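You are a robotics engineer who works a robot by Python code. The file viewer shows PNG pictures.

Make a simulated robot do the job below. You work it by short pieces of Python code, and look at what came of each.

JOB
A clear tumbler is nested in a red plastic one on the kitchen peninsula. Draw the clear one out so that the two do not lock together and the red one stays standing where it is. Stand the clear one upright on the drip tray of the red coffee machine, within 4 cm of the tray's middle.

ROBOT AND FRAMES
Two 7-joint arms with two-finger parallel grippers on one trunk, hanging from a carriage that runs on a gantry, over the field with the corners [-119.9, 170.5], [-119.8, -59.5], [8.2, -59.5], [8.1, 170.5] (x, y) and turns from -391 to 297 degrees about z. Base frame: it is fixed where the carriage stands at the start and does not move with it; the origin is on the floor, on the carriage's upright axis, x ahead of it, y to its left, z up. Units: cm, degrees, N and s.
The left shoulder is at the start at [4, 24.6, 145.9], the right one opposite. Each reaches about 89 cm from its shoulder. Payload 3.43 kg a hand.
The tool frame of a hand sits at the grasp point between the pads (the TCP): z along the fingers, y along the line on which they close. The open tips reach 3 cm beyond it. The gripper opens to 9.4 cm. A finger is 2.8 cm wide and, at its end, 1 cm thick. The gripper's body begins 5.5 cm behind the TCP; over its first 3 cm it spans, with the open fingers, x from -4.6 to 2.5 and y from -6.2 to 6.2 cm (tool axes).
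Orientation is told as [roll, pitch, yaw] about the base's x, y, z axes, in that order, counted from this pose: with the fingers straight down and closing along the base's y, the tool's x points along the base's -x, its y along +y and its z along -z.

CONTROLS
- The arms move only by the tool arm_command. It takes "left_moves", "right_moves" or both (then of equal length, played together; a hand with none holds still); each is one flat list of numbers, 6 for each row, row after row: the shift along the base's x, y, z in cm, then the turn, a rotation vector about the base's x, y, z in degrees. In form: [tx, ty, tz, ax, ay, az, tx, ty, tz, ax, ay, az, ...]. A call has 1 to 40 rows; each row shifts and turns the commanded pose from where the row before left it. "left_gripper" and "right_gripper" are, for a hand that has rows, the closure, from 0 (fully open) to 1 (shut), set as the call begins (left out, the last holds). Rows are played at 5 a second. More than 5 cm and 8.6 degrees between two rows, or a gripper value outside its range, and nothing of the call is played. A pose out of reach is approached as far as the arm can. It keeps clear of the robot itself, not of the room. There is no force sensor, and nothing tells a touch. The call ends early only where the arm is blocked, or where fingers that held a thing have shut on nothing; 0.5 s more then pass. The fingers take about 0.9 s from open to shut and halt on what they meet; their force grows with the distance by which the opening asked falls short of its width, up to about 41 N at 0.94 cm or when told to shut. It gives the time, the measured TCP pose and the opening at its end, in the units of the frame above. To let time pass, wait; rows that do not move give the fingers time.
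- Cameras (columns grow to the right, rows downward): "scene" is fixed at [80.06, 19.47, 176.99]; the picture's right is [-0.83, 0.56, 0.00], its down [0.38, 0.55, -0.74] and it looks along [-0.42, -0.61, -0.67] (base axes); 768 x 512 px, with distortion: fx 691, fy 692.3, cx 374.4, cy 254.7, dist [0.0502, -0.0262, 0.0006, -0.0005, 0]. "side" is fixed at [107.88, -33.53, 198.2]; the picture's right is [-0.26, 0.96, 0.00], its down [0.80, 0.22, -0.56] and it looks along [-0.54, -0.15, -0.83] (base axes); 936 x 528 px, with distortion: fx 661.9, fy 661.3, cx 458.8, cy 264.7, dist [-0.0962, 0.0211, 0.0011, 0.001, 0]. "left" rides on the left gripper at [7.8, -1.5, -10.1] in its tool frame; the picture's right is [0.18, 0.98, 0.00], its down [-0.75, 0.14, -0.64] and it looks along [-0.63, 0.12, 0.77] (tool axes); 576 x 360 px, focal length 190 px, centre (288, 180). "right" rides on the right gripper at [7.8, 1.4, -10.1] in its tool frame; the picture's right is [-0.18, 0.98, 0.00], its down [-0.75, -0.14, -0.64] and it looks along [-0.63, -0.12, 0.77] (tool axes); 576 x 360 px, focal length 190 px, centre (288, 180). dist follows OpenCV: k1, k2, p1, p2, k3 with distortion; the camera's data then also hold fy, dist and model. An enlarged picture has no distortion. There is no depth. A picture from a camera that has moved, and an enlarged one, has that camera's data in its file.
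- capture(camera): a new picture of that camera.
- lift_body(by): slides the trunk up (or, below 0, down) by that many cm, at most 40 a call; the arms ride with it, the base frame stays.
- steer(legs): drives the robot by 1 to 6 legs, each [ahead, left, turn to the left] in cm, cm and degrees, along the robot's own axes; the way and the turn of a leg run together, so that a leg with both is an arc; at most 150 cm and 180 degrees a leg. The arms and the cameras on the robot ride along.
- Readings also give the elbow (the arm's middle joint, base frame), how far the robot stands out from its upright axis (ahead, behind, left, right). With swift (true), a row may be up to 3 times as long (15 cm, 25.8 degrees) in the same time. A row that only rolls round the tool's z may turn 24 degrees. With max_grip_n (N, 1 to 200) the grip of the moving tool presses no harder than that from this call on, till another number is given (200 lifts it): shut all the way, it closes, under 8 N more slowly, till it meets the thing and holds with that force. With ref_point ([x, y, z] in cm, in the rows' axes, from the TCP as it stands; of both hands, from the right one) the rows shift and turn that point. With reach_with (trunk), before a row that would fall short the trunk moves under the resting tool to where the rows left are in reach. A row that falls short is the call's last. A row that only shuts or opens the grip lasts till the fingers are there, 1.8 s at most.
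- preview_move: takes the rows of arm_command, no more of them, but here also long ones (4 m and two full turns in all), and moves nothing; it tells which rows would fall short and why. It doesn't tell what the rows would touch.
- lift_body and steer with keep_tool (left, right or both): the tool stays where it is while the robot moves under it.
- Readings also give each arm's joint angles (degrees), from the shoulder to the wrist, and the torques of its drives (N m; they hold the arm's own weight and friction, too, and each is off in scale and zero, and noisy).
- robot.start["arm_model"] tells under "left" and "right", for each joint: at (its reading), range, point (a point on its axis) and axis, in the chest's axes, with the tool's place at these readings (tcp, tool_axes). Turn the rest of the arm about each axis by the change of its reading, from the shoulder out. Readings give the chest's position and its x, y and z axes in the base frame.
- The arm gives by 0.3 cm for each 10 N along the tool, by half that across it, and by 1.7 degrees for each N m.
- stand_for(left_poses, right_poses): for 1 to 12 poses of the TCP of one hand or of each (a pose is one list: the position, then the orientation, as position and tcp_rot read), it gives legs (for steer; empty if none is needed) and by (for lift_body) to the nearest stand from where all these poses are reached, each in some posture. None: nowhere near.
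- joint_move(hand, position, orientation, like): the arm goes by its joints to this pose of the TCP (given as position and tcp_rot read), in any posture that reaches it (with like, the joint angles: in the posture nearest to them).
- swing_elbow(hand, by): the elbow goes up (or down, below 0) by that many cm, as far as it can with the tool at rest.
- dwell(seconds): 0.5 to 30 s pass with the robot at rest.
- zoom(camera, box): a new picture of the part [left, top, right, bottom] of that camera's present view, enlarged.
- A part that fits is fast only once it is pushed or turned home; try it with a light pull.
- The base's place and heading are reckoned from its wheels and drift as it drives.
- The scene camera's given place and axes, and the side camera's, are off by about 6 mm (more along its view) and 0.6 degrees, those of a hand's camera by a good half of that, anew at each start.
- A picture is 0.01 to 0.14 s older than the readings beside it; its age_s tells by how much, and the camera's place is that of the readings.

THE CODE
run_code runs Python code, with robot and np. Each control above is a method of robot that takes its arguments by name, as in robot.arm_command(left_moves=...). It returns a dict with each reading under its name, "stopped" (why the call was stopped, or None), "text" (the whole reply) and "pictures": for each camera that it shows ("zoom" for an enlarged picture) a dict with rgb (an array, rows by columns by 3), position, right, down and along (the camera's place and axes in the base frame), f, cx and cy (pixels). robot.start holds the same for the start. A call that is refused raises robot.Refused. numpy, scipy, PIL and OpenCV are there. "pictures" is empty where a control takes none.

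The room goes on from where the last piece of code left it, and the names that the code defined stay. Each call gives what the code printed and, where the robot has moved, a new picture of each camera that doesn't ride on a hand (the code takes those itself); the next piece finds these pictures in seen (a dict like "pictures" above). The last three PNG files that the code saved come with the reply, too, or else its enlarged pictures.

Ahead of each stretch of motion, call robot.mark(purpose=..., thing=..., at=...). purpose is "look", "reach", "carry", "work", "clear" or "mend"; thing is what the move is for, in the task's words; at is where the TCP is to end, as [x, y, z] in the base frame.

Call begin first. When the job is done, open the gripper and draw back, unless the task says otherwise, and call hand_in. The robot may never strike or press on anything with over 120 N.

Request:
begin()

```text
The code runs in /workdir/runs/start0.
time: 0.0
left_position: [32.03, -1.95, 122.63]
left_tcp_rot: [0.0, -0.1, -0.1]
left_width: 9.37
left_joint angles: [127.2, 1.4, -116.9, 121.5, -49.5, 19.5, -151.8]
left_joint torques: [19.81, 3.46, 7.09, -4.75, -0.1, 0.02, 0.01]
left_elbow: [31.74, 22.65, 165.28]
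right_position: [44.08, -42.62, 128.54]
right_tcp_rot: [0.0, 0.1, -0.1]
right_width: 9.4
right_joint angles: [-27.8, 129.0, 18.6, 108.6, -64.1, 27.2, 130.9]
right_joint torques: [13.42, 12.72, 7.39, -3.74, -0.16, 0.12, -0.04]
right_elbow: [16.72, -50.4, 163.85]
trunk travel left (down, up): [-61.2, 16.9]
robot x, y, heading: [-0.37, 0.05, 0.1]
stands out: [49.5, 9.4, 31.6, 58.7]
chest position: [0.0, -0.01, 145.8]
chest axes: [[1.0, 0.0, 0.0], [0.0, 1.0, 0.0], [0.0, 0.0, 1.0]]
at 0 s; pictures: scene, side
```

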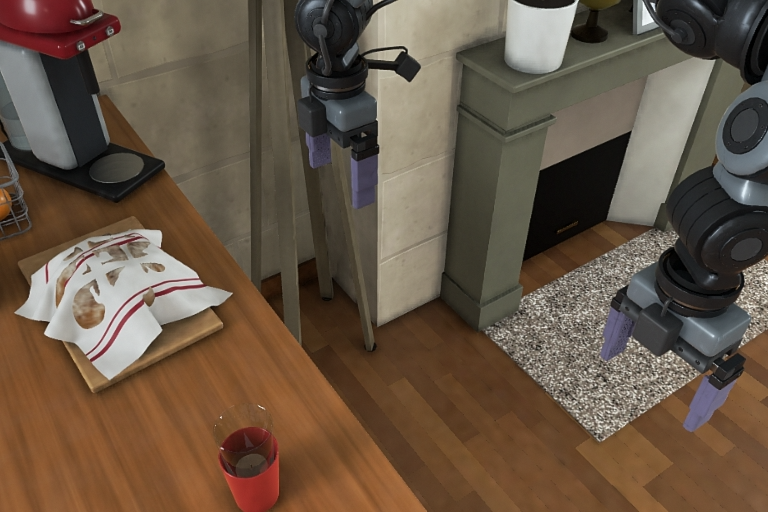

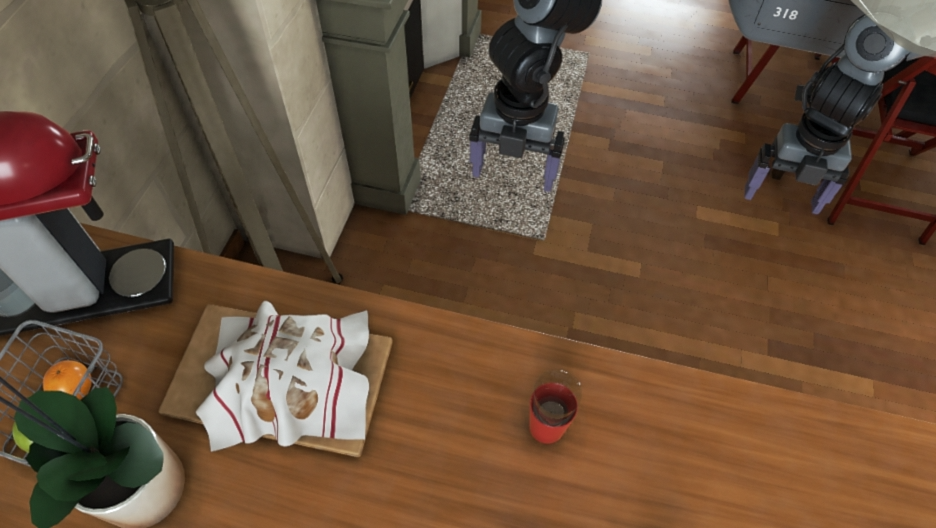

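```python
from PIL import Image
print(robot.start.keys())
print(robot.start['arm_model'])
for k,v in robot.start['pictures'].items():
    print(k,{a:b for a,b in v.items() if a!='rgb'})
z1=robot.zoom(camera='scene',box=[180,384,308,512])
z2=robot.zoom(camera='side',box=[500,355,610,455])
for z in (z1,z2):
    p=z['pictures']['zoom']; print(p['rgb'].shape,{a:b for a,b in p.items() if a!='rgb'}); print(z['text'])
```

```text
dict_keys(['stopped', 'text', 'time', 'left_position', 'left_tcp_rot', 'left_width', 'left_joint angles', 'left_joint torques', 'left_elbow', 'right_position', 'right_tcp_rot', 'right_width', 'right_joint angles', 'right_joint torques', 'right_elbow', 'trunk travel left (down, up)', 'robot x, y, heading', 'stands out', 'chest position', 'chest axes', 'pictures', 'arm_model'])
{'left': {'at': [127.23, 1.4, -116.9, 121.51, -49.52, 19.55, -151.81], 'range': [[-66.0, 170.0], [-23.0, 147.0], [-147.0, 147.0], [2.0, 144.0], [-84.0, 84.0], [-115.0, 115.0], [-172.0, 172.0]], 'point': [[4.0, 17.32, 0.0], [4.0, 24.62, 0.0], [12.09, 24.87, 6.15], [31.88, 22.66, 19.41], [29.72, -0.61, 3.13], [32.03, -1.84, -4.23], [32.03, -1.84, -9.73]], 'axis': [[0.0, -1.0, 0.0], [-0.605, 0.0, 0.7962], [-0.796, -0.0245, -0.6048], [0.5307, 0.4523, -0.7168], [-0.8307, 0.4451, -0.3343], [0.4723, 0.8815, 0.0001], [0.0002, -0.0003, 1.0]], 'slides': [False, False, False, False, False, False, False], 'tcp': [32.02, -1.83, -23.23], 'tool_axes': [[-1.0, -0.0002, 0.0002], [-0.0002, 1.0, 0.0003], [-0.0002, 0.0003, -1.0]]}, 'right': {'at': [-27.78, 129.02, 18.65, 108.56, -64.13, 27.23, 130.88], 'range': [[-66.0, 170.0], [-23.0, 147.0], [-147.0, 147.0], [2.0, 144.0], [-84.0, 84.0], [-115.0, 115.0], [-172.0, 172.0]], 'point': [[4.0, -17.32, 0.0], [4.0, -24.62, 0.0], [6.98, -32.52, 5.66], [16.93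, -50.31, 18.18], [41.7, -40.01, 8.64], [44.04, -42.71, 1.69], [44.04, -42.71, -3.81]], 'axis': [[0.0, -1.0, 0.0], [-0.8847, 0.0, 0.4661], [0.2934, -0.777, 0.557], [0.0603, 0.5965, 0.8003], [0.5819, -0.6725, 0.4574], [0.756, 0.6546, 0.0005], [0.0002, 0.0004, -1.0]], 'slides': [False, False, False, False, False, False, False], 'tcp': [44.05, -42.7, -17.31], 'tool_axes': [[-1.0, -0.0002, -0.0002], [-0.0002, 1.0, 0.0004], [0.0002, 0.0004, -1.0]]}}
scene {'position': array([ 80.06,  19.47, 176.99]), 'right': array([-0.8265,  0.5629,  0.    ]), 'down': array([ 0.3773,  0.554 , -0.7422]), 'along': array([-0.4177, -0.6134, -0.6702]), 'f': 691.0, 'cx': 374.4, 'cy': 254.7, 'fy': 692.3, 'dist': array([ 0.0502, -0.0262,  0.0006, -0.0005,  0.    ]), 'model': 'radial', 'age_s': 0.099}
right {'position': array([ 36.2 , -41.32, 138.61]), 'right': array([ 1.829e-01,  9.831e-01, -4.000e-04]), 'down': array([ 0.754 , -0.14  ,  0.6419]), 'along': array([ 0.631 , -0.1178, -0.7668]), 'f': 189.5, 'cx': 288.0, 'cy': 180.0, 'age_s': 0.038}
left {'position': array([ 24.21,  -3.28, 132.75]), 'right': array([-0.1837,  0.983 ,  0.    ]), 'down': array([0.7542, 0.1409, 0.6414]), 'along': array([ 0.6304,  0.1178, -0.7673]), 'f': 189.5, 'cx': 288.0, 'cy': 180.0, 'age_s': 0.043}
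side {'position': array([107.88, -33.53, 198.2 ]), 'right': array([-0.2625,  0.9649,  0.    ]), 'down': array([ 0.8019,  0.2181, -0.5562]), 'along': array([-0.5367, -0.146 , -0.831 ]), 'f': 661.9, 'cx': 458.8, 'cy': 264.7, 'fy': 661.3, 'dist': array([-0.0962,  0.0211,  0.0011,  0.001 ,  0.    ]), 'model': 'radial', 'age_s': 0.069}
(512, 768, 3) {'position': array([ 80.06,  19.47, 176.99]), 'right': array([-0.8265,  0.5629,  0.    ]), 'down': array([ 0.3773,  0.554 , -0.7422]), 'along': array([-0.4177, -0.6134, -0.6702]), 'f': 2792.5, 'cx': 907.5, 'cy': -518.3, 'age_s': 0.099}
4.04 times; it has an f, cx and cy of its own
(526, 936, 3) {'position': array([107.88, -33.53, 198.2 ]), 'right': array([-0.2625,  0.9649,  0.    ]), 'down': array([ 0.8019,  0.2181, -0.5562]), 'along': array([-0.5367, -0.146 , -0.831 ]), 'f': 3405.8, 'cx': -31.6, 'cy': -465.7, 'age_s': 0.069}
5.15 times; it has an f, cx and cy of its own
at 0 s; pictures: 002_zoom.png, 003_zoom.png
```

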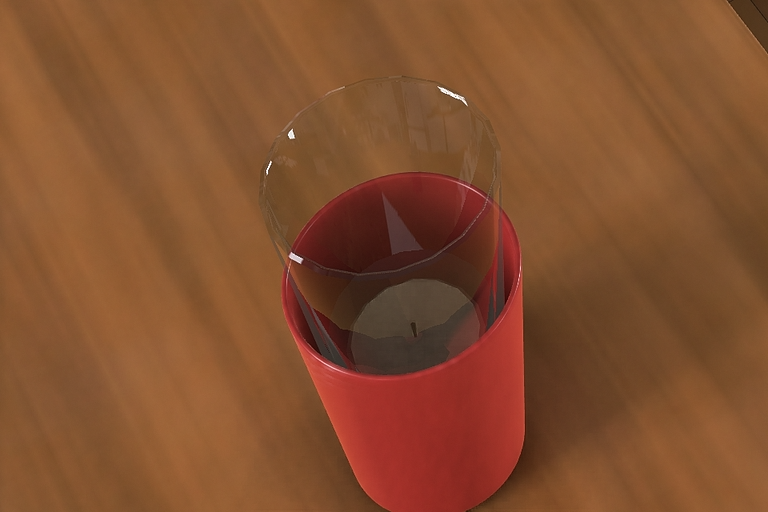

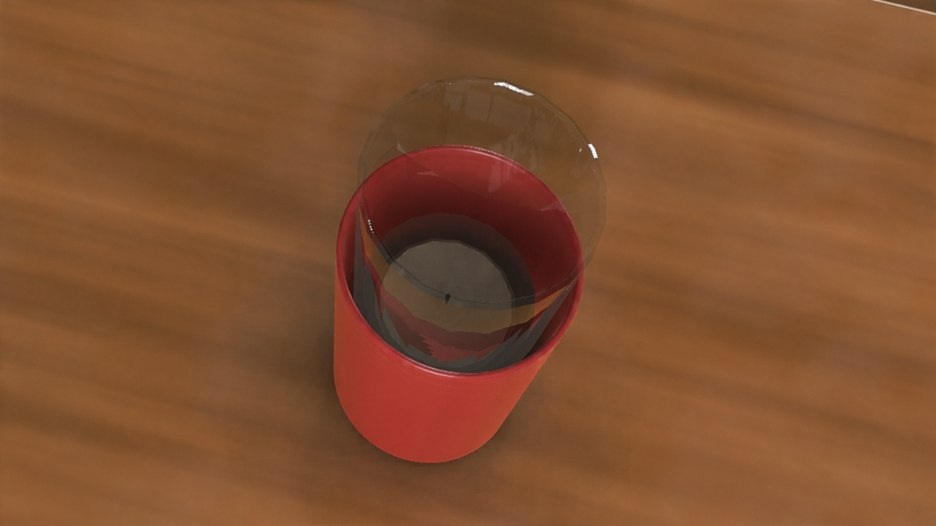

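```python
Z1=z1['pictures']['zoom'];Z2=z2['pictures']['zoom']
z3=robot.zoom(camera='scene',box=[0,0,300,210]);Z3=z3['pictures']['zoom']
z4=robot.zoom(camera='side',box=[0,100,300,340]);Z4=z4['pictures']['zoom']
P=robot.start['pictures']
Image.fromarray(Z3['rgb']).save('a.png');Image.fromarray(Z4['rgb']).save('b.png')
Image.fromarray(np.vstack([P['left']['rgb'],P['right']['rgb']])).resize((1152,1440),Image.LANCZOS).save('c.png')
```

```text
at 0 s; pictures: a.png, b.png, c.png
```

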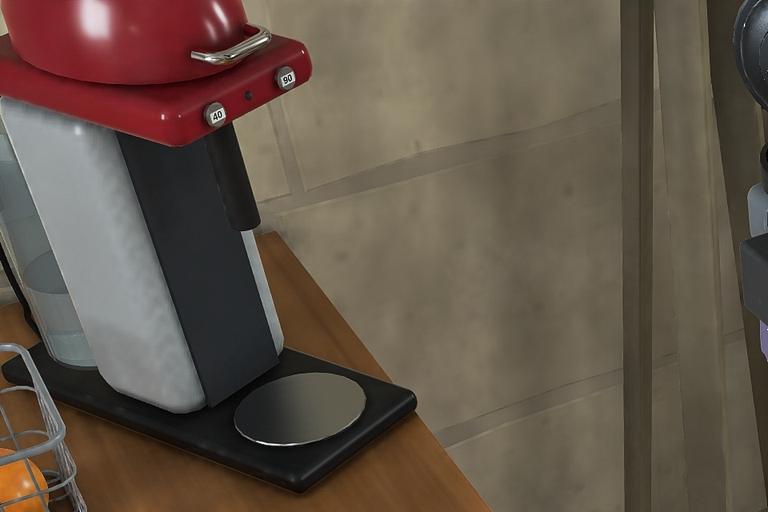

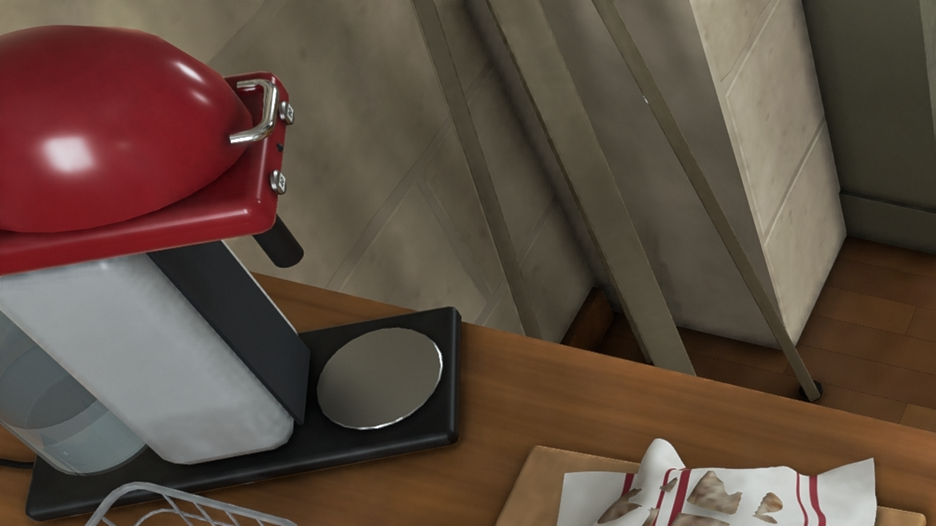

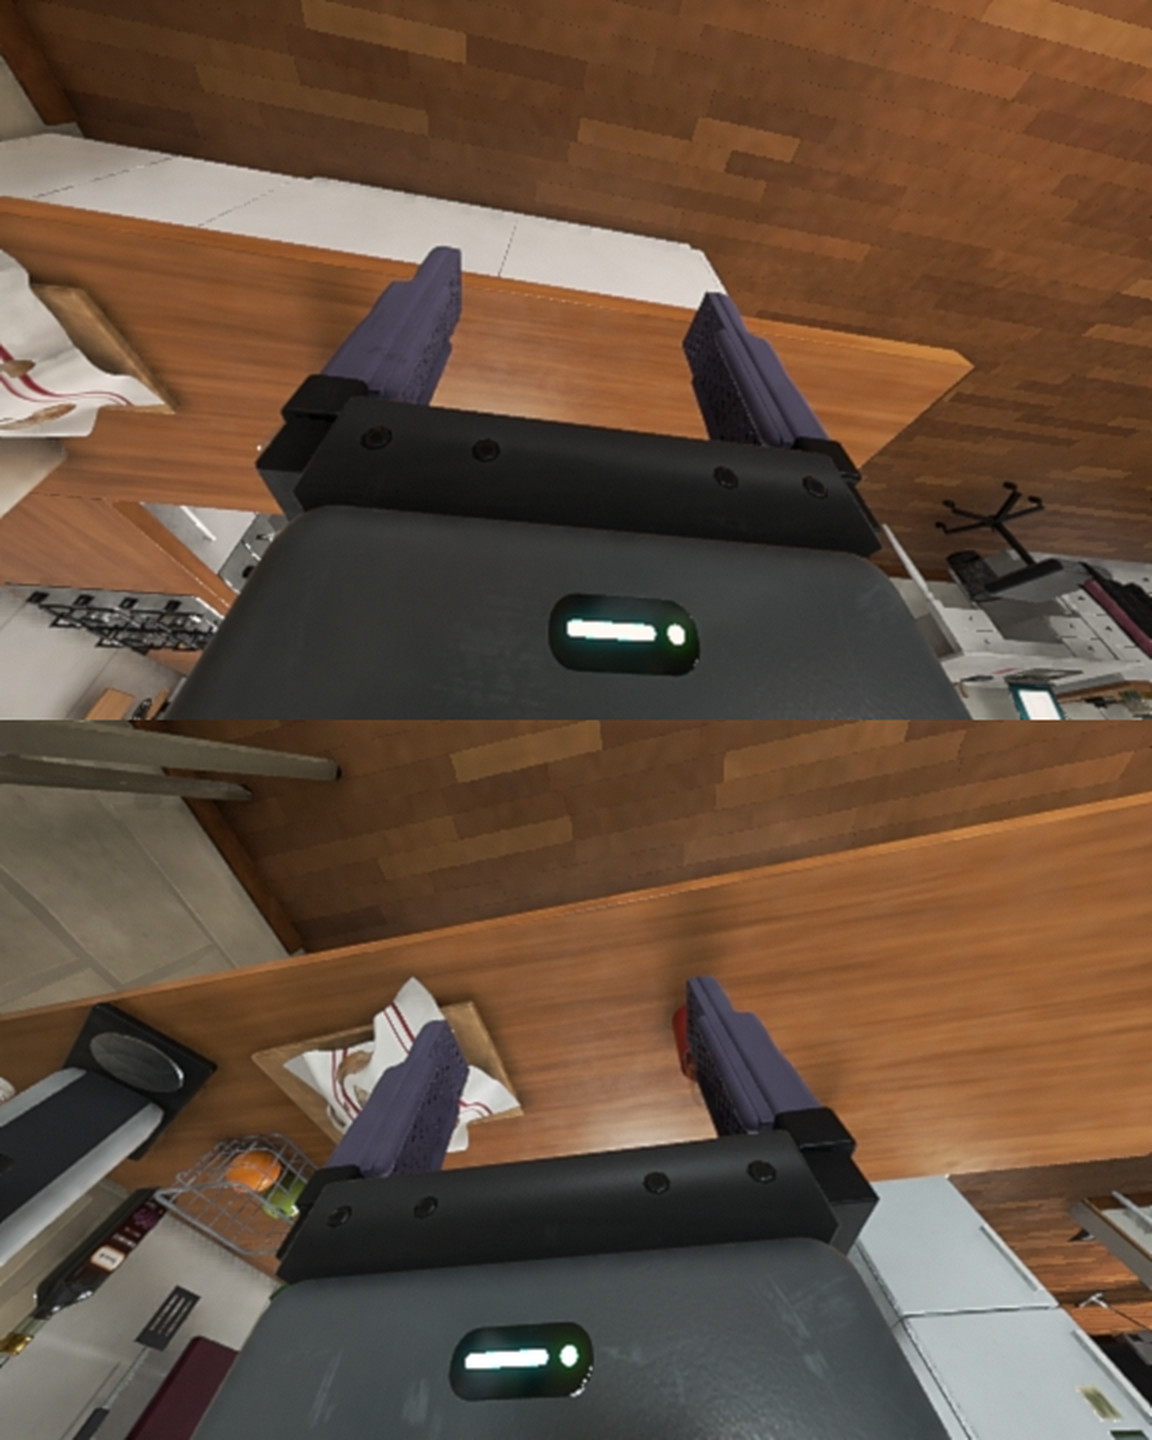

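```python
import cv2
from scipy.optimize import least_squares
from scipy.spatial.transform import Rotation as Rot
def ray(c,u,v):
    fy=c.get('fy',c['f'])
    if 'dist' in c and c['dist'] is not None:
        K=np.array([[c['f'],0,c['cx']],[0,fy,c['cy']],[0,0,1.]])
        x,y=cv2.undistortPoints(np.array([[[u,v]]],float),K,np.array(c['dist'],float))[0,0]
    else: x,y=(u-c['cx'])/c['f'],(v-c['cy'])/fy
    d=x*np.array(c['right'])+y*np.array(c['down'])+np.array(c['along'])
    return np.array(c['position'],float),d/np.linalg.norm(d)
def proj(c,p):
    q=np.atleast_2d(p)-c['position']
    X=np.stack([q@c['right'],q@c['down'],q@c['along']],1)
    fy=c.get('fy',c['f'])
    K=np.array([[c['f'],0,c['cx']],[0,fy,c['cy']],[0,0,1.]])
    d=np.array(c['dist'],float) if 'dist' in c else np.zeros(5)
    return cv2.projectPoints(X,np.zeros(3),np.zeros(3),K,d)[0][:,0]
def tri(*obs):
    A=np.zeros((3,3));b=np.zeros(3);R=[ray(*o) for o in obs]
    for o,d in R:
        M=np.eye(3)-np.outer(d,d);A+=M;b+=M@o
    p=np.linalg.solve(A,b)
    return p.round(2),[round(float(np.linalg.norm(np.cross(p-o,d))),2) for o,d in R]
def onz(c,u,v,z):
    o,d=ray(c,u,v);return o+d*(z-o[2])/d[2]
def circ(obs,x0):
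    def res(x):
        return [np.linalg.norm(onz(c,u,v,x[2])[:2]-x[:2])-x[3] for c,pts in obs for u,v in pts]
    r=least_squares(res,x0);return r.x.round(2),np.round(r.fun,2)
def circz(c,pts,z):
    Q=np.array([onz(c,u,v,z)[:2] for u,v in pts])
    r=least_squares(lambda x:np.linalg.norm(Q-x[:2],axis=1)-x[2],[*Q.mean(0),3]);return r.x.round(2),round(float(np.std(r.fun)),3)
red1=[(283,295),(296,240),(340,196),(410,172),(470,183),(508,215),(523,262),(505,315),(460,356),(385,378),(330,368),(295,335)]
red2=[(336,250),(352,200),(400,157),(455,145),(520,163),(565,205),(584,265),(572,320),(530,360),(465,376),(400,354),(352,305)]
cl1=[(260,195),(272,150),(320,98),(395,76),(450,90),(487,120),(501,165),(486,210),(440,254),(370,274),(310,264),(275,235)]
cl2=[(359,185),(372,135),(415,92),(480,77),(545,100),(590,145),(606,200),(592,252),(550,293),(490,307),(420,286),(375,235)]
print('red',circ([(Z1,red1),(Z2,red2)],[60,-25,100,4]))
print('clear',circ([(Z1,cl1),(Z2,cl2)],[60,-25,100,4]))
tr3=[(235,420),(248,394),(280,377),(315,372),(350,380),(366,400),(355,422),(320,440),(280,445),(248,438)]
tr4=[(317,390),(330,358),(360,336),(398,327),(430,338),(443,363),(432,395),(400,419),(362,429),(330,418)]
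print('tray',circ([(Z3,tr3),(Z4,tr4)],[55,-95,92,4]))
print('spout tip',tri((Z3,246,222),(Z4,289,255)))
print('btn40',tri((Z3,217,115),(Z4,281,182)))
print('btn90',tri((Z3,288,78),(Z4,290,113)))
print('base corner far',tri((Z3,415,395),(Z4,458,309)))
print('base corner near',tri((Z3,301,482),(Z4,455,434)))
print('pin',tri((Z1,414,329),(Z2,448,298)))
S=P['scene'];D=P['side']
print('board c',tri((S,96,390),(D,361,453)),tri((S,222,324),(D,392,338)),tri((S,134,217),(D,208,305)))
```

```text
red (array([ 65.97, -29.41,  99.9 ,   3.71]), array([-0.04, -0.01, -0.04,  0.01,  0.03,  0.05,  0.08,  0.  , -0.1 ,
       -0.09,  0.01, -0.02,  0.08, -0.03, -0.08, -0.06, -0.02,  0.02,
        0.02,  0.06,  0.02,  0.05,  0.  ,  0.03]))
clear (array([ 65.98, -29.43, 105.25,   3.54]), array([-0.01, -0.06,  0.01,  0.05, -0.  ,  0.07,  0.11,  0.03, -0.06,
       -0.15, -0.1 , -0.07,  0.04, -0.04, -0.07, -0.05, -0.09, -0.01,
        0.05,  0.06,  0.09,  0.11,  0.1 , -0.  ]))
tray (array([  56.52, -113.76,   90.65,    5.64]), array([-0.35, -0.07,  0.18,  0.16,  0.05,  0.19,  0.22, -0.04, -0.3 ,
       -0.33,  0.11, -0.01, -0.22, -0.23, -0.23, -0.03,  0.18,  0.16,
        0.34,  0.22]))
spout tip (array([  56.24, -114.25,  108.46]), [0.21, 0.21])
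btn40 (array([  57.13, -108.02,  120.4 ]), [0.2, 0.2])
btn90 (array([  50.65, -111.44,  120.33]), [0.2, 0.2])
base corner far (array([  46.94, -111.56,   89.47]), [0.21, 0.21])
base corner near (array([  59.77, -104.77,   89.43]), [0.24, 0.24])
pin (array([ 65.98, -29.42,  96.61]), [0.03, 0.03])
board c (array([ 78.61, -58.38,  90.19]), [0.16, 0.16]) (array([ 56.92, -60.08,  90.16]), [0.0, 0.0]) (array([ 59.03, -97.07,  89.25]), [0.2, 0.2])
at 0 s; pictures: none, as the robot has not moved
```

```python
ax=np.array([65.97,-29.42])
def fitrz(obs,x0):
    def res(x): return [np.linalg.norm(onz(c,u,v,x[0])[:2]-ax)-x[1] for c,pts in obs for u,v in pts]
    r=least_squares(res,x0);return r.x.round(2),np.round(r.fun,2)
print('red bottom',fitrz([(Z2,[(337,395),(350,425),(385,453),(430,463),(470,452),(497,428)]),(Z1,[(523,450),(505,487),(475,508),(365,493)])],[89,3]))
print('disc',fitrz([(Z2,[(385,278),(402,252),(440,239),(480,250),(505,275),(513,300)]),(Z1,[(353,325),(375,294),(420,279),(460,290),(480,320)])],[96,2]))
print('disc outer',fitrz([(Z2,[(382,238),(410,218),(445,213),(490,226),(520,255),(532,285)]),(Z1,[(335,300),(360,270),(420,252),(470,270)])],[96,2]))
z5=robot.zoom(camera='scene',box=[60,120,180,205]);Z5=z5['pictures']['zoom']
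z6=robot.zoom(camera='side',box=[60,195,200,315]);Z6=z6['pictures']['zoom']
z7=robot.zoom(camera='scene',box=[20,0,170,110]);Z7=z7['pictures']['zoom']
```

```text
red bottom (array([89.64,  2.94]), array([ 0.02,  0.09,  0.05,  0.01, -0.03, -0.04, -0.01,  0.02, -0.08,
       -0.04]))
disc (array([96.29,  2.06]), array([-0.04, -0.01, -0.03, -0.02,  0.01,  0.01,  0.01,  0.05, -0.02,
        0.  ,  0.04]))
disc outer (array([97.1,  2.6]), array([ 0.04,  0.03, -0.03, -0.03, -0.02, -0.01,  0.1 ,  0.09, -0.06,
       -0.11]))
at 0 s; pictures: 006_zoom.png, 007_zoom.png, 008_zoom.png
```

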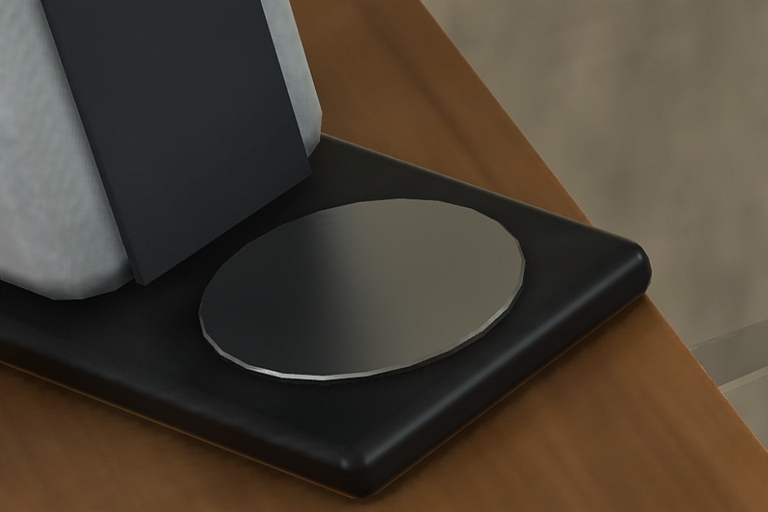

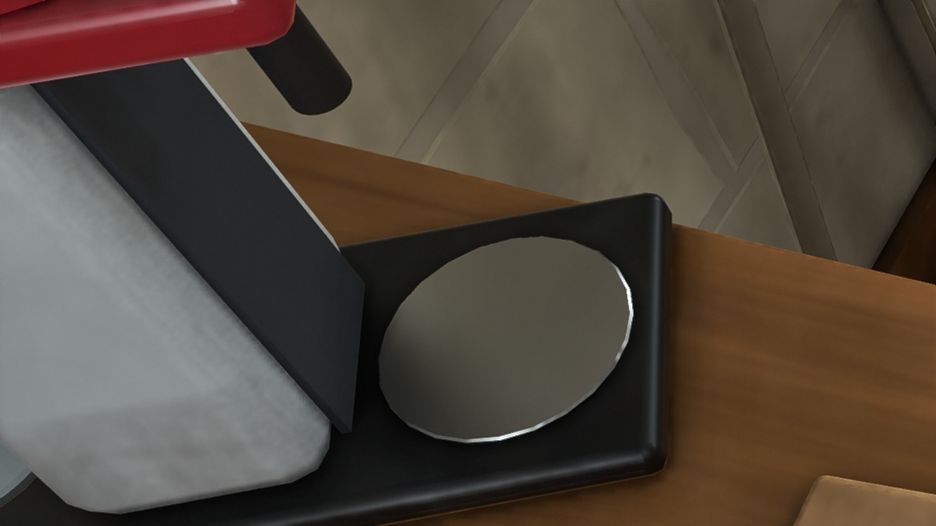

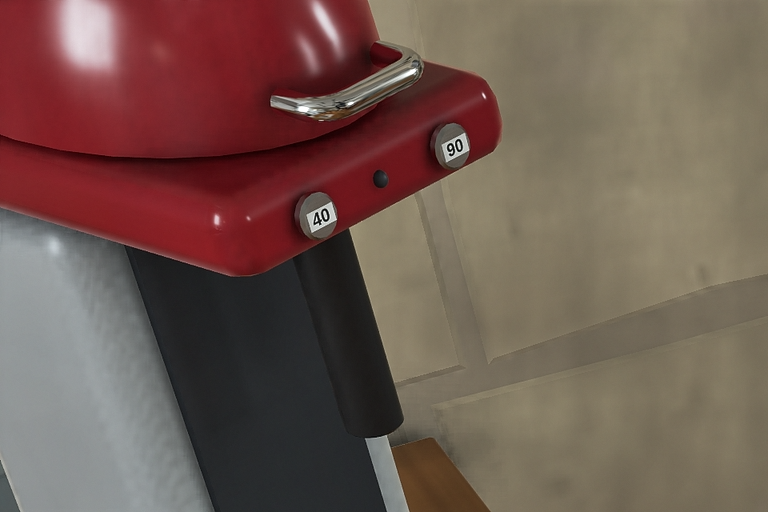

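```python
tr5=[(200,315),(207,285),(240,245),(300,213),(380,198),(450,203),(500,224),(524,262),(512,298),(470,338),(400,366),(320,377),(260,370),(215,345)]
tr6=[(378,360),(388,320),(415,286),(460,254),(530,236),(580,245),(620,272),(633,315),(620,360),(585,398),(530,432),(475,441),(420,430),(388,400)]
print('tray',circ([(Z5,tr5),(Z6,tr6)],[55,-95,92,4]))
for z in (88,89,90,91,92,93): print(z,circz(Z5,tr5,z),circz(Z6,tr6,z))
print('panel corners',tri((Z5,143,285),(Z6,351,432)),tri((Z5,311,174),(Z6,364,285)))
print('base hl',tri((Z5,346,462),(Z6,650,447)),tri((Z5,637,252),(Z6,655,203)))
print('base bottom corner',tri((Z5,360,498),(Z6,660,472)))
print('spout',tri((Z7,373,420),(Z6,322,92)))
print('lamp foot',tri((S,371,348),(D,337,278)))
# counter edge: plane intersection
def plane(c,a,b):
    o,d1=ray(c,*a);_,d2=ray(c,*b);n=np.cross(d1,d2);n/=np.linalg.norm(n);return n,n@o
def line(p1,p2,axis,vals):
    out=[]
    for v in vals:
        e=np.zeros(3);e[axis]=1
        out.append(np.linalg.solve(np.array([p1[0],p2[0],e]),[p1[1],p2[1],v]).round(1))
    return out
print('edge',line(plane(S,(107,95),(427,511)),plane(D,(180,248),(900,416)),1,[-120,-80,-30]))
print('lamp leg',line(plane(S,(371,348),(335,160)),plane(D,(337,278),(190,10)),2,[0,60,100,130]))
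print('lamp leg2',line(plane(S,(292,335),(272,0)),plane(D,(270,262),(160,15)),2,[0,60,100,130]))
print('bread top',tri((S,113,277),(D,305,360)), 'cloth tip',tri((S,232,294),(D,367,311)),tri((S,160,231),(D,266,301)))
# check of fixed cameras with the finger tips
for h in('left','right'):
    p=np.array(robot.start[h+'_position'])
    print(h,[proj(c,[p+[0,s*5.2,-3] for s in(-1,1)]).round(1).tolist() for c in (S,D)])
for yaw in (-20,-40,-60):
  for pit in (-60,-70):
    print(yaw,pit,robot.stand_for(right_poses=[[66,-29.4,103,0,pit,yaw]])['text'],'|',robot.stand_for(right_poses=[[56.3,-113.5,97.5,0,pit,yaw]])['text'])
```

```text
tray (array([  56.52, -113.85,   90.64,    5.63]), array([-0.3 , -0.25, -0.01,  0.18,  0.13,  0.1 ,  0.14,  0.2 ,  0.13,
        0.1 , -0.13, -0.27, -0.3 , -0.34,  0.08,  0.09, -0.04, -0.11,
       -0.25, -0.36, -0.17,  0.01,  0.19,  0.18,  0.37,  0.29,  0.24,
        0.13]))
88 (array([  55.54, -118.  ,    5.77]), 0.072) (array([  55.54, -115.75,    5.81]), 0.068)
89 (array([  55.82, -116.45,    5.7 ]), 0.071) (array([  56.02, -115.  ,    5.76]), 0.067)
90 (array([  56.1 , -114.91,    5.64]), 0.07) (array([  56.49, -114.26,    5.7 ]), 0.066)
91 (array([  56.37, -113.36,    5.57]), 0.07) (array([  56.97, -113.51,    5.65]), 0.066)
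92 (array([  56.65, -111.82,    5.51]), 0.069) (array([  57.44, -112.76,    5.6 ]), 0.065)
93 (array([  56.92, -110.27,    5.44]), 0.068) (array([  57.92, -112.02,    5.54]), 0.065)
panel corners (array([  63.02, -117.81,   90.79]), [0.26, 0.26]) (array([  55.65, -121.95,   90.47]), [0.24, 0.24])
base hl (array([  60.13, -104.75,   90.1 ]), [0.03, 0.03]) (array([  47.16, -112.02,   89.34]), [0.26, 0.26])
base bottom corner (array([  60.16, -105.  ,   88.2 ]), [0.23, 0.23])
spout (array([  56.39, -114.1 ,  108.56]), [0.25, 0.25])
lamp foot (array([  -8.7 , -112.64,  -10.55]), [0.38, 0.38])
edge [array([  45.4, -120. ,   83.5]), array([ 46.5, -80. ,  85.6]), array([ 47.8, -30. ,  88.4])]
lamp leg [array([  -7. , -112.6,    0. ]), array([  -1.7, -118.3,   60. ]), array([   1.8, -122.2,  100. ]), array([   4.4, -125. ,  130. ])]
lamp leg2 [array([  23.1, -109.8,    0. ]), array([  16.3, -117.9,   60. ]), array([  11.7, -123.3,  100. ]), array([   8.3, -127.4,  130. ])]
bread top (array([ 69.39, -70.1 , 100.08]), [0.13, 0.13]) cloth tip (array([ 52.07, -66.82,  88.89]), [0.03, 0.03]) (array([ 57.62, -84.01,  94.13]), [0.11, 0.11])
left [[[603.9, 345.0], [686.2, 412.9]], [[747.4, 192.6], [813.6, 206.7]]]
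right [[[312.4, 158.0], [355.7, 198.0]], [[479.0, 170.1], [548.9, 184.4]]]
-20 -60 legs: []
by: -10.0 | legs: [[7.5, -45.0, 0.0]]
by: -10.0
-20 -70 legs: []
by: -10.0 | legs: [[7.84, -37.5, 0.0]]
by: -30.0
-40 -60 legs: []
by: -10.0 | legs: [[7.84, -37.5, 0.0]]
by: -20.0
-40 -70 legs: []
by: -10.0 | legs: [[7.84, -37.5, 0.0]]
by: -20.0
-60 -60 legs: []
by: -20.0 | legs: [[7.84, -37.5, 0.0]]
by: -20.0
-60 -70 legs: []
by: -20.0 | legs: [[7.84, -37.5, 0.0]]
by: -20.0
at 0 s; pictures: scene, side
```

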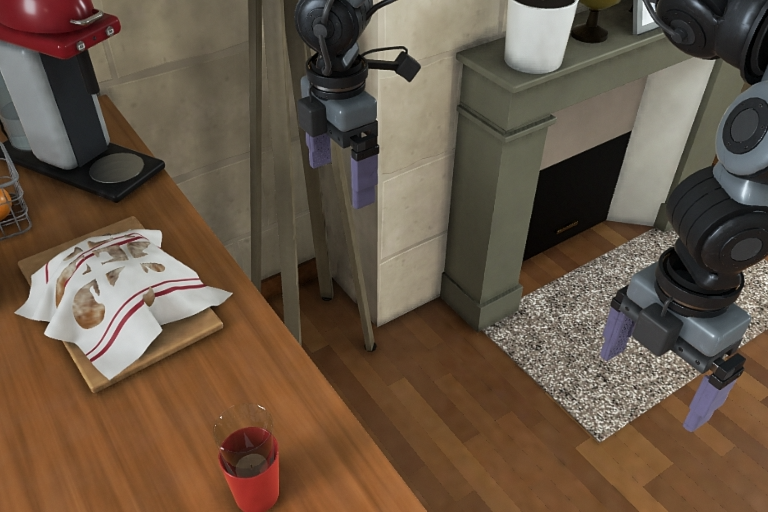

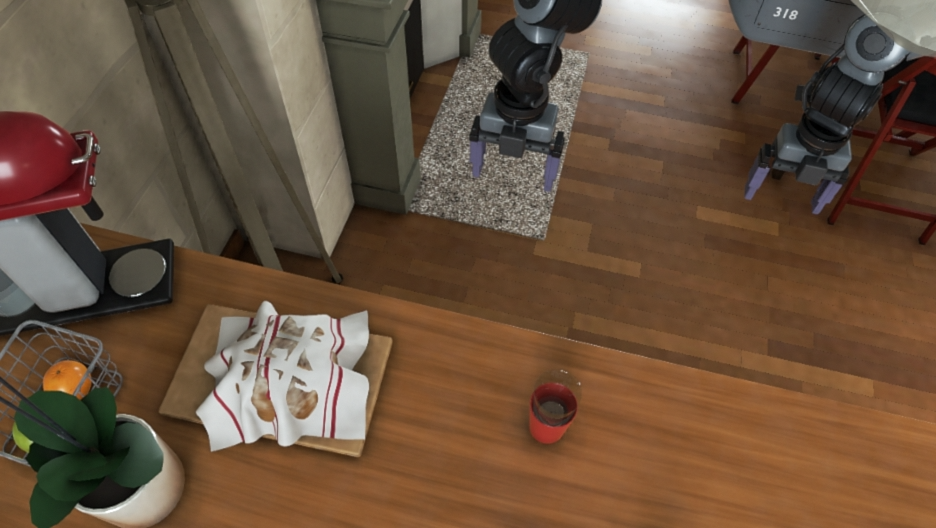

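```python
def zm(cam,box): return robot.zoom(camera=cam,box=box)['pictures']['zoom']
G1=zm('scene',[270,115,420,215]);G2=zm('scene',[580,300,780,440]);G3=zm('side',[440,115,600,205]);G4=zm('side',[715,135,875,225])
Image.fromarray(np.vstack([G1['rgb'],G2['rgb']])).save('a.png')
Image.fromarray(np.vstack([G3['rgb'],G4['rgb']])).save('b.png')
H1=zm('right',[0,120,150,230]);H2=zm('right',[110,110,280,220])
Image.fromarray(np.vstack([H1['rgb'],H2['rgb']])).resize((1152,1440),Image.LANCZOS).save('c.png')
print(H1['rgb'].shape)
```

```text
Traceback (most recent call last):
  File "code6", line 3, in <module>
    G1=zm('scene',[270,115,420,215]);G2=zm('scene',[580,300,780,440]);G3=zm('side',[440,115,600,205]);G4=zm('side',[715,135,875,225])
                                        ~~^^^^^^^^^^^^^^^^^^^^^^^^^^^
  File "code6", line 2, in zm
    def zm(cam,box): return robot.zoom(camera=cam,box=box)['pictures']['zoom']
                            ~~~~~~~~~~^^^^^^^^^^^^^^^^^^^^
Refused: 780 is not a number from 0 to 768
at 0 s; pictures: 022_zoom.png
```

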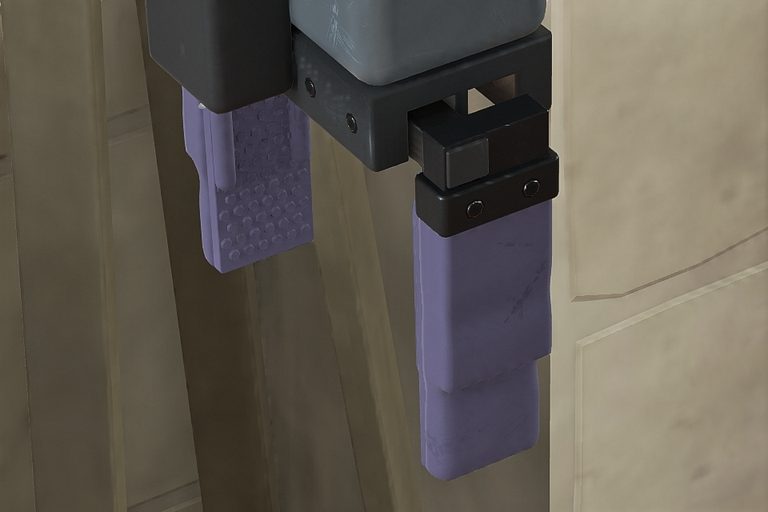

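```python
G2=zm('scene',[570,305,768,437]);G3=zm('side',[440,115,600,205]);G4=zm('side',[715,135,875,225])
R0=np.diag([-1.,1,-1])
def Rt(rpy): return Rot.from_euler('xyz',rpy,degrees=True).as_matrix()@R0
def tips(st,h):
    p=np.array(st[h+'_position']);R=Rt(st[h+'_tcp_rot']);w=st[h+'_width']/2
    return np.array([p+R@[x,s*y,3] for s in(-1,1) for y in (w,w+1) for x in(-1.4,1.4)])
def draw(c,pts,col=(0,255,0),im=None,r=2):
    im=c['rgb'].copy() if im is None else im
    for u,v in proj(c,pts):
        if abs(u)<5000 and abs(v)<5000: cv2.circle(im,(int(round(u)),int(round(v))),r,col,-1)
    return im
st=robot.start
Image.fromarray(np.vstack([draw(G1,tips(st,'right')),draw(G2,tips(st,'left'))])).save('a.png')
Image.fromarray(np.vstack([draw(G3,tips(st,'right')),draw(G4,tips(st,'left'))])).save('b.png')
for g,h in((G1,'right'),(G2,'left'),(G3,'right'),(G4,'left')): print(proj(g,tips(st,h)).round(0).tolist())
H1=zm('right',[0,120,150,230]);H2=zm('right',[110,110,280,220])
Image.fromarray(np.vstack([H1['rgb'],H2['rgb']])).resize((1152,1440),Image.LANCZOS).save('c.png')
print(H1['rgb'].shape)
```

```text
[[179.0, 247.0], [274.0, 211.0], [160.0, 228.0], [254.0, 193.0], [377.0, 434.0], [475.0, 394.0], [400.0, 455.0], [499.0, 415.0]]
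[[116.0, 190.0], [186.0, 147.0], [89.0, 167.0], [158.0, 124.0], [398.0, 428.0], [468.0, 377.0], [430.0, 456.0], [501.0, 404.0]]
[[235.0, 368.0], [262.0, 288.0], [197.0, 360.0], [224.0, 280.0], [602.0, 444.0], [623.0, 361.0], [641.0, 452.0], [662.0, 369.0]]
[[202.0, 380.0], [204.0, 307.0], [166.0, 373.0], [169.0, 300.0], [547.0, 449.0], [545.0, 374.0], [585.0, 456.0], [581.0, 381.0]]
(360, 576, 3)
at 0 s; pictures: a.png, b.png, c.png
```

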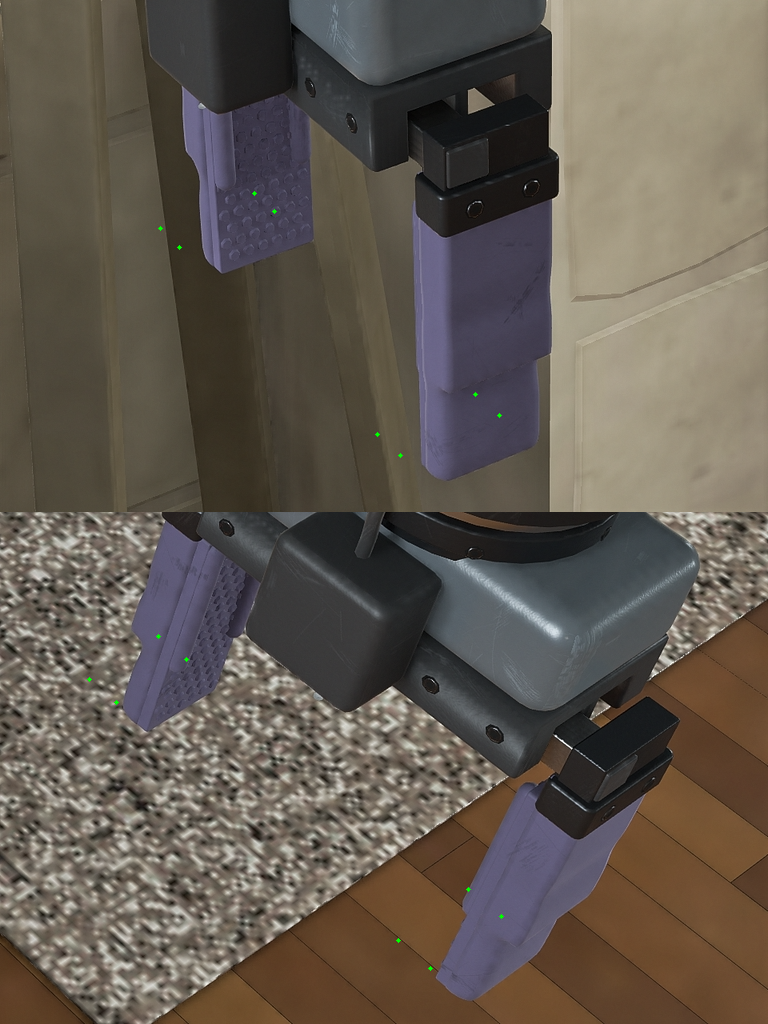

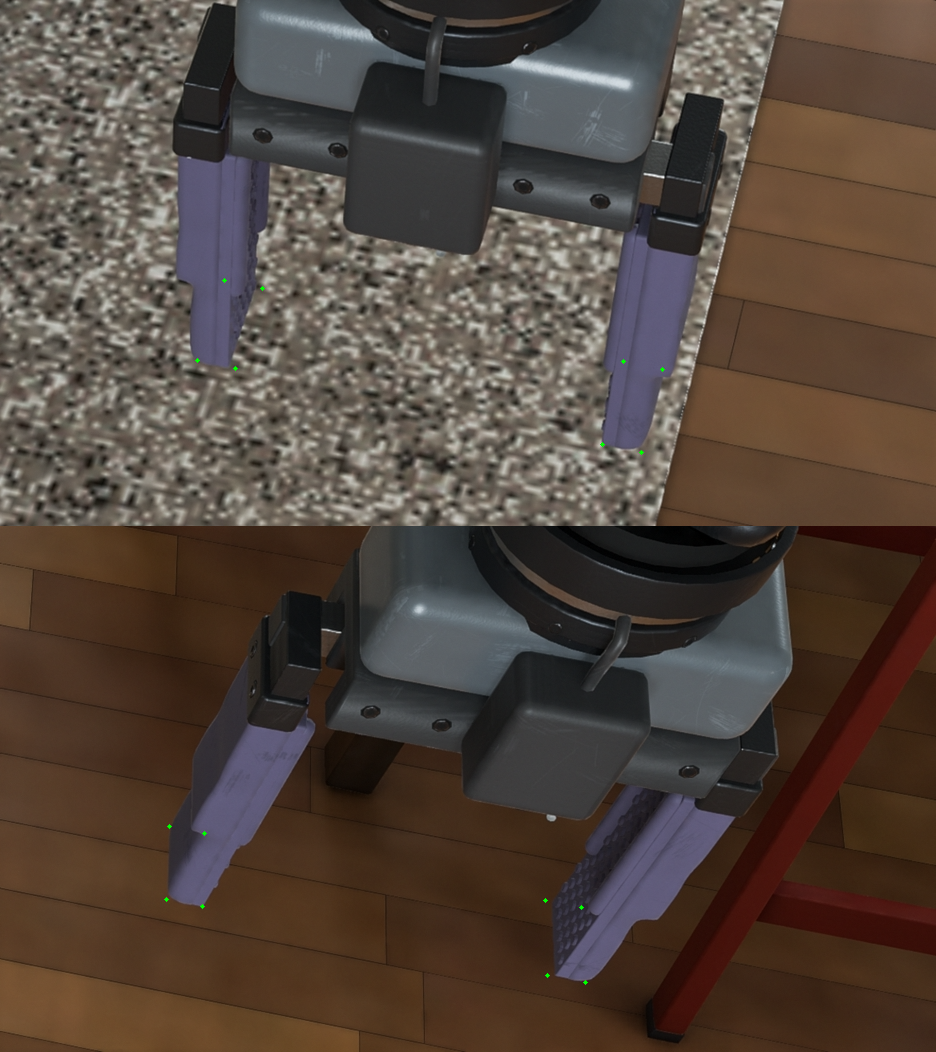

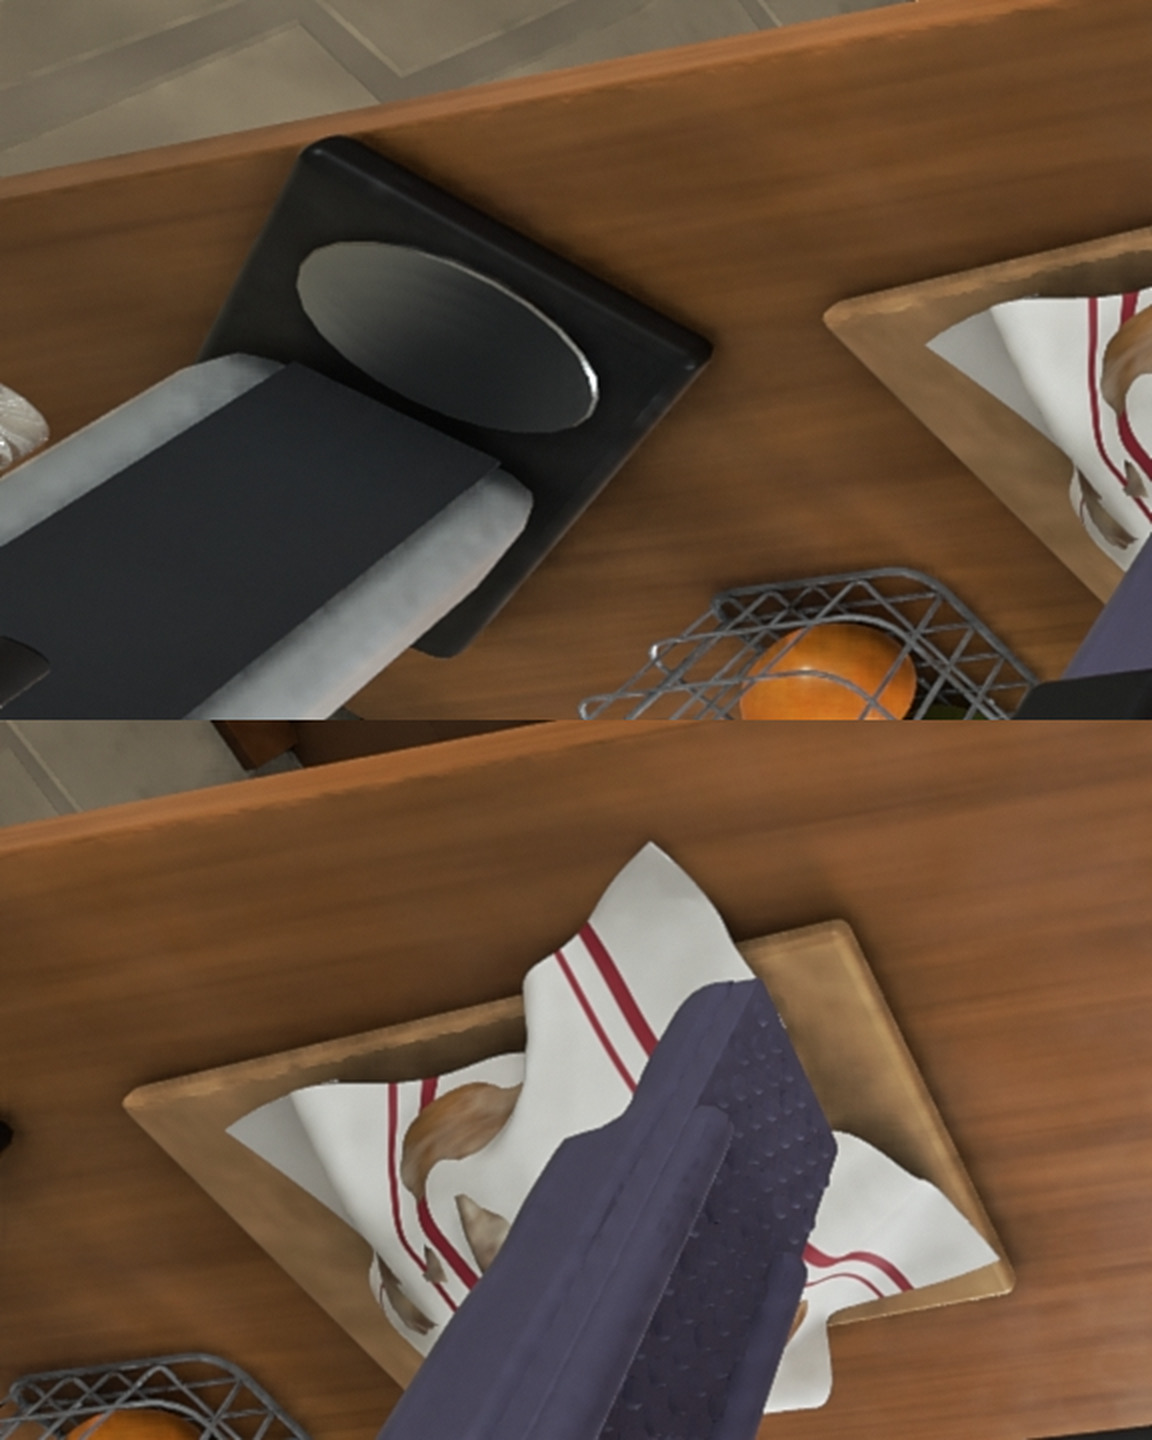

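```python
for c in (S,Z1,Z3,Z5,Z7,G1,G2): c['name']='scene'
for c in (D,Z2,Z4,Z6,G3,G4): c['name']='side'
for c in (H1,H2,P['right']): c['name']='right'
CI={'scene':0,'side':1,'right':2}
def cor(c,X):
    x=X[6*CI[c['name']]:6*CI[c['name']]+6]
    M=np.stack([c['right'],c['down'],c['along']],1)
    M2=M@Rot.from_rotvec(np.radians(x[3:])).as_matrix()
    d=dict(c);d['position']=c['position']+M@x[:3];d['right'],d['down'],d['along']=M2.T
    return d
TR=tips(st,'right');TL=tips(st,'left')
known=[(G1,TR[0],(220,273)),(G1,TR[1],(314,239)),(G1,TR[4],(420,461)),(G1,TR[6],(441,483)),
(G2,TL[0],(148,220)),(G2,TL[2],(121,197)),(G2,TL[4],(436,463)),(G2,TL[6],(469,491)),
(G3,TR[0],(232,368)),(G3,TR[2],(193,360)),(G3,TR[4],(602,444)),(G3,TR[6],(641,452)),
(G4,TL[0],(203,381)),(G4,TL[2],(168,374)),(G4,TL[4],(554,450)),(G4,TL[6],(591,457)),
(H2,TR[1],(759/2,(977-720)/2)),(H2,TR[0],(838/2,(1148-720)/2))]
shared={'panelA':[(Z5,143,285),(Z6,351,432),(H1,250,232)],'panelB':[(Z5,311,174),(Z6,364,285),(H1,147,180.5)],
'pin':[(Z1,414,329),(Z2,448,298)],'foot':[(S,371,348),(D,337,278),(P['right'],167.5,24.5)],
'cloth':[(S,232.5,294),(D,367.5,310.5),(H2,325.5,60.5)],'cloth2':[(Z4,564,473),(H2,112.5,205)],
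'cloth3':[(S,109,380),(D,365,439),(H2,499,270)],
'spout':[(Z7,373,420),(Z6,322,92)],'b40':[(Z3,217,115),(Z4,281,182)],'b90':[(Z3,288,78),(Z4,290,113)]}
trH=[(u/2,v/2) for u,v in [(297,290),(308,255),(345,241),(400,246),(470,270),(540,312),(585,358),(599,392),(580,423),(530,432),(460,420),(390,388),(330,340)]]
circs={'red':([(Z1,red1),(Z2,red2)],[66,-29.4,99.9,3.7]),'clear':([(Z1,cl1),(Z2,cl2)],[66,-29.4,105.2,3.5]),'tray':([(Z5,tr5),(Z6,tr6),(H1,trH)],[56.5,-113.8,90.6,5.6])}
def perp(c,u,v,p):
    o,d=ray(c,u,v);return np.cross(p-o,d)
def bundle():
    sk=list(shared);ck=list(circs)
    x0=np.concatenate([np.zeros(18)]+[tri(*shared[k])[0] for k in sk]+[circs[k][1] for k in ck])
    def res(x):
        X=x[:18];r=[X/np.array([.5,.5,.8,.5,.5,.5]*2+[.3,.3,.4,.3,.3,.3])]
        cache={}
        def C(c):
            if id(c) not in cache: cache[id(c)]=cor(c,X)
            return cache[id(c)]
        for c,p,(u,v) in known: r.append(perp(C(c),u,v,p)/0.17)
        pts={k:x[18+3*i:21+3*i] for i,k in enumerate(sk)}
        for k in sk:
            for c,u,v in shared[k]: r.append(perp(C(c),u,v,pts[k])/(0.6 if k=='foot' else 0.12))
        r.append([(pts['foot'][2]-1)/1.5,(pts['panelA'][2]-pts['panelB'][2])/.15])
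        o=18+3*len(sk)
        for i,k in enumerate(ck):
            q=x[o+4*i:o+4*i+4]
            for c,pp in circs[k][0]:
                r.append([(np.linalg.norm(onz(C(c),u,v,q[2])[:2]-q[:2])-q[3])/0.1 for u,v in pp])
        return np.concatenate(r)
    r=least_squares(res,x0);x=r.x
    sd=np.sqrt(np.diag(np.linalg.inv(r.jac.T@r.jac)))
    print('rms',np.sqrt(np.mean(r.fun**2)).round(2),'max',np.abs(r.fun).max().round(2));print(x[:18].reshape(3,6).round(2))
    for i,k in enumerate(sk): print(k,x[18+3*i:21+3*i].round(2))
    o=18+3*len(sk)
    for i,k in enumerate(ck): print(k,x[o+4*i:o+4*i+4].round(2),sd[o+4*i:o+4*i+4].round(2))
    return x[:18]
X=bundle()
Sc,Dc=cor(S,X),cor(D,X)
print('edge',line(plane(Sc,(107,95),(427,511)),plane(Dc,(180,248),(900,416)),1,[-120,-80,-30]))
print('lamp leg',line(plane(Sc,(371,348),(335,160)),plane(Dc,(337,278),(190,10)),2,[0,60,100,130]))
print('lamp leg2',line(plane(Sc,(292,335),(272,0)),plane(Dc,(270,262),(160,15)),2,[0,60,100,130]))
print('bread top',tri((Sc,113,277),(Dc,305,360)), tri((Sc,160,231),(Dc,266,301)))
```

```text
rms 1.83 max 15.22
[[-0.13 -1.02  0.26 -0.35 -0.51 -0.15]
 [ 0.22 -1.59 -0.04 -0.89 -0.16 -0.02]
 [ 0.33  0.45 -0.23  1.6   0.22  0.17]]
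panelA [  64.39 -116.56   92.25]
panelB [  57.2  -120.41   92.19]
pin [ 66.71 -29.46  98.05]
foot [ 13.27 -97.95  17.02]
cloth [ 53.09 -66.43  90.1 ]
cloth2 [ 62.34 -92.12  91.19]
cloth3 [ 77.01 -58.26  91.8 ]
spout [  57.73 -112.68  109.97]
b40 [  58.34 -106.65  121.68]
b90 [  52.05 -109.92  121.61]
red [ 66.66 -29.46 101.32   3.65] [0.11 0.09 0.17 0.02]
clear [ 66.63 -29.48 106.61   3.49] [0.1  0.09 0.16 0.02]
tray [  57.85 -112.93   91.83    5.56] [0.22 0.42 0.35 0.03]
edge [array([  48.1, -120. ,   87.3]), array([ 48.4, -80. ,  88.2]), array([ 48.7, -30. ,  89.3])]
lamp leg [array([  -4.2, -111.8,    0. ]), array([   1.3, -116.5,   60. ]), array([   4.9, -119.7,  100. ]), array([   7.6, -122.1,  130. ])]
lamp leg2 [array([  25.7, -109. ,    0. ]), array([  19.2, -116.1,   60. ]), array([  14.8, -120.8,  100. ]), array([  11.6, -124.4,  130. ])]
bread top (array([ 70.25, -69.62, 101.45]), [0.29, 0.29]) (array([ 58.84, -83.28,  95.59]), [0.05, 0.05])
at 0 s; pictures: none, as the robot has not moved
```

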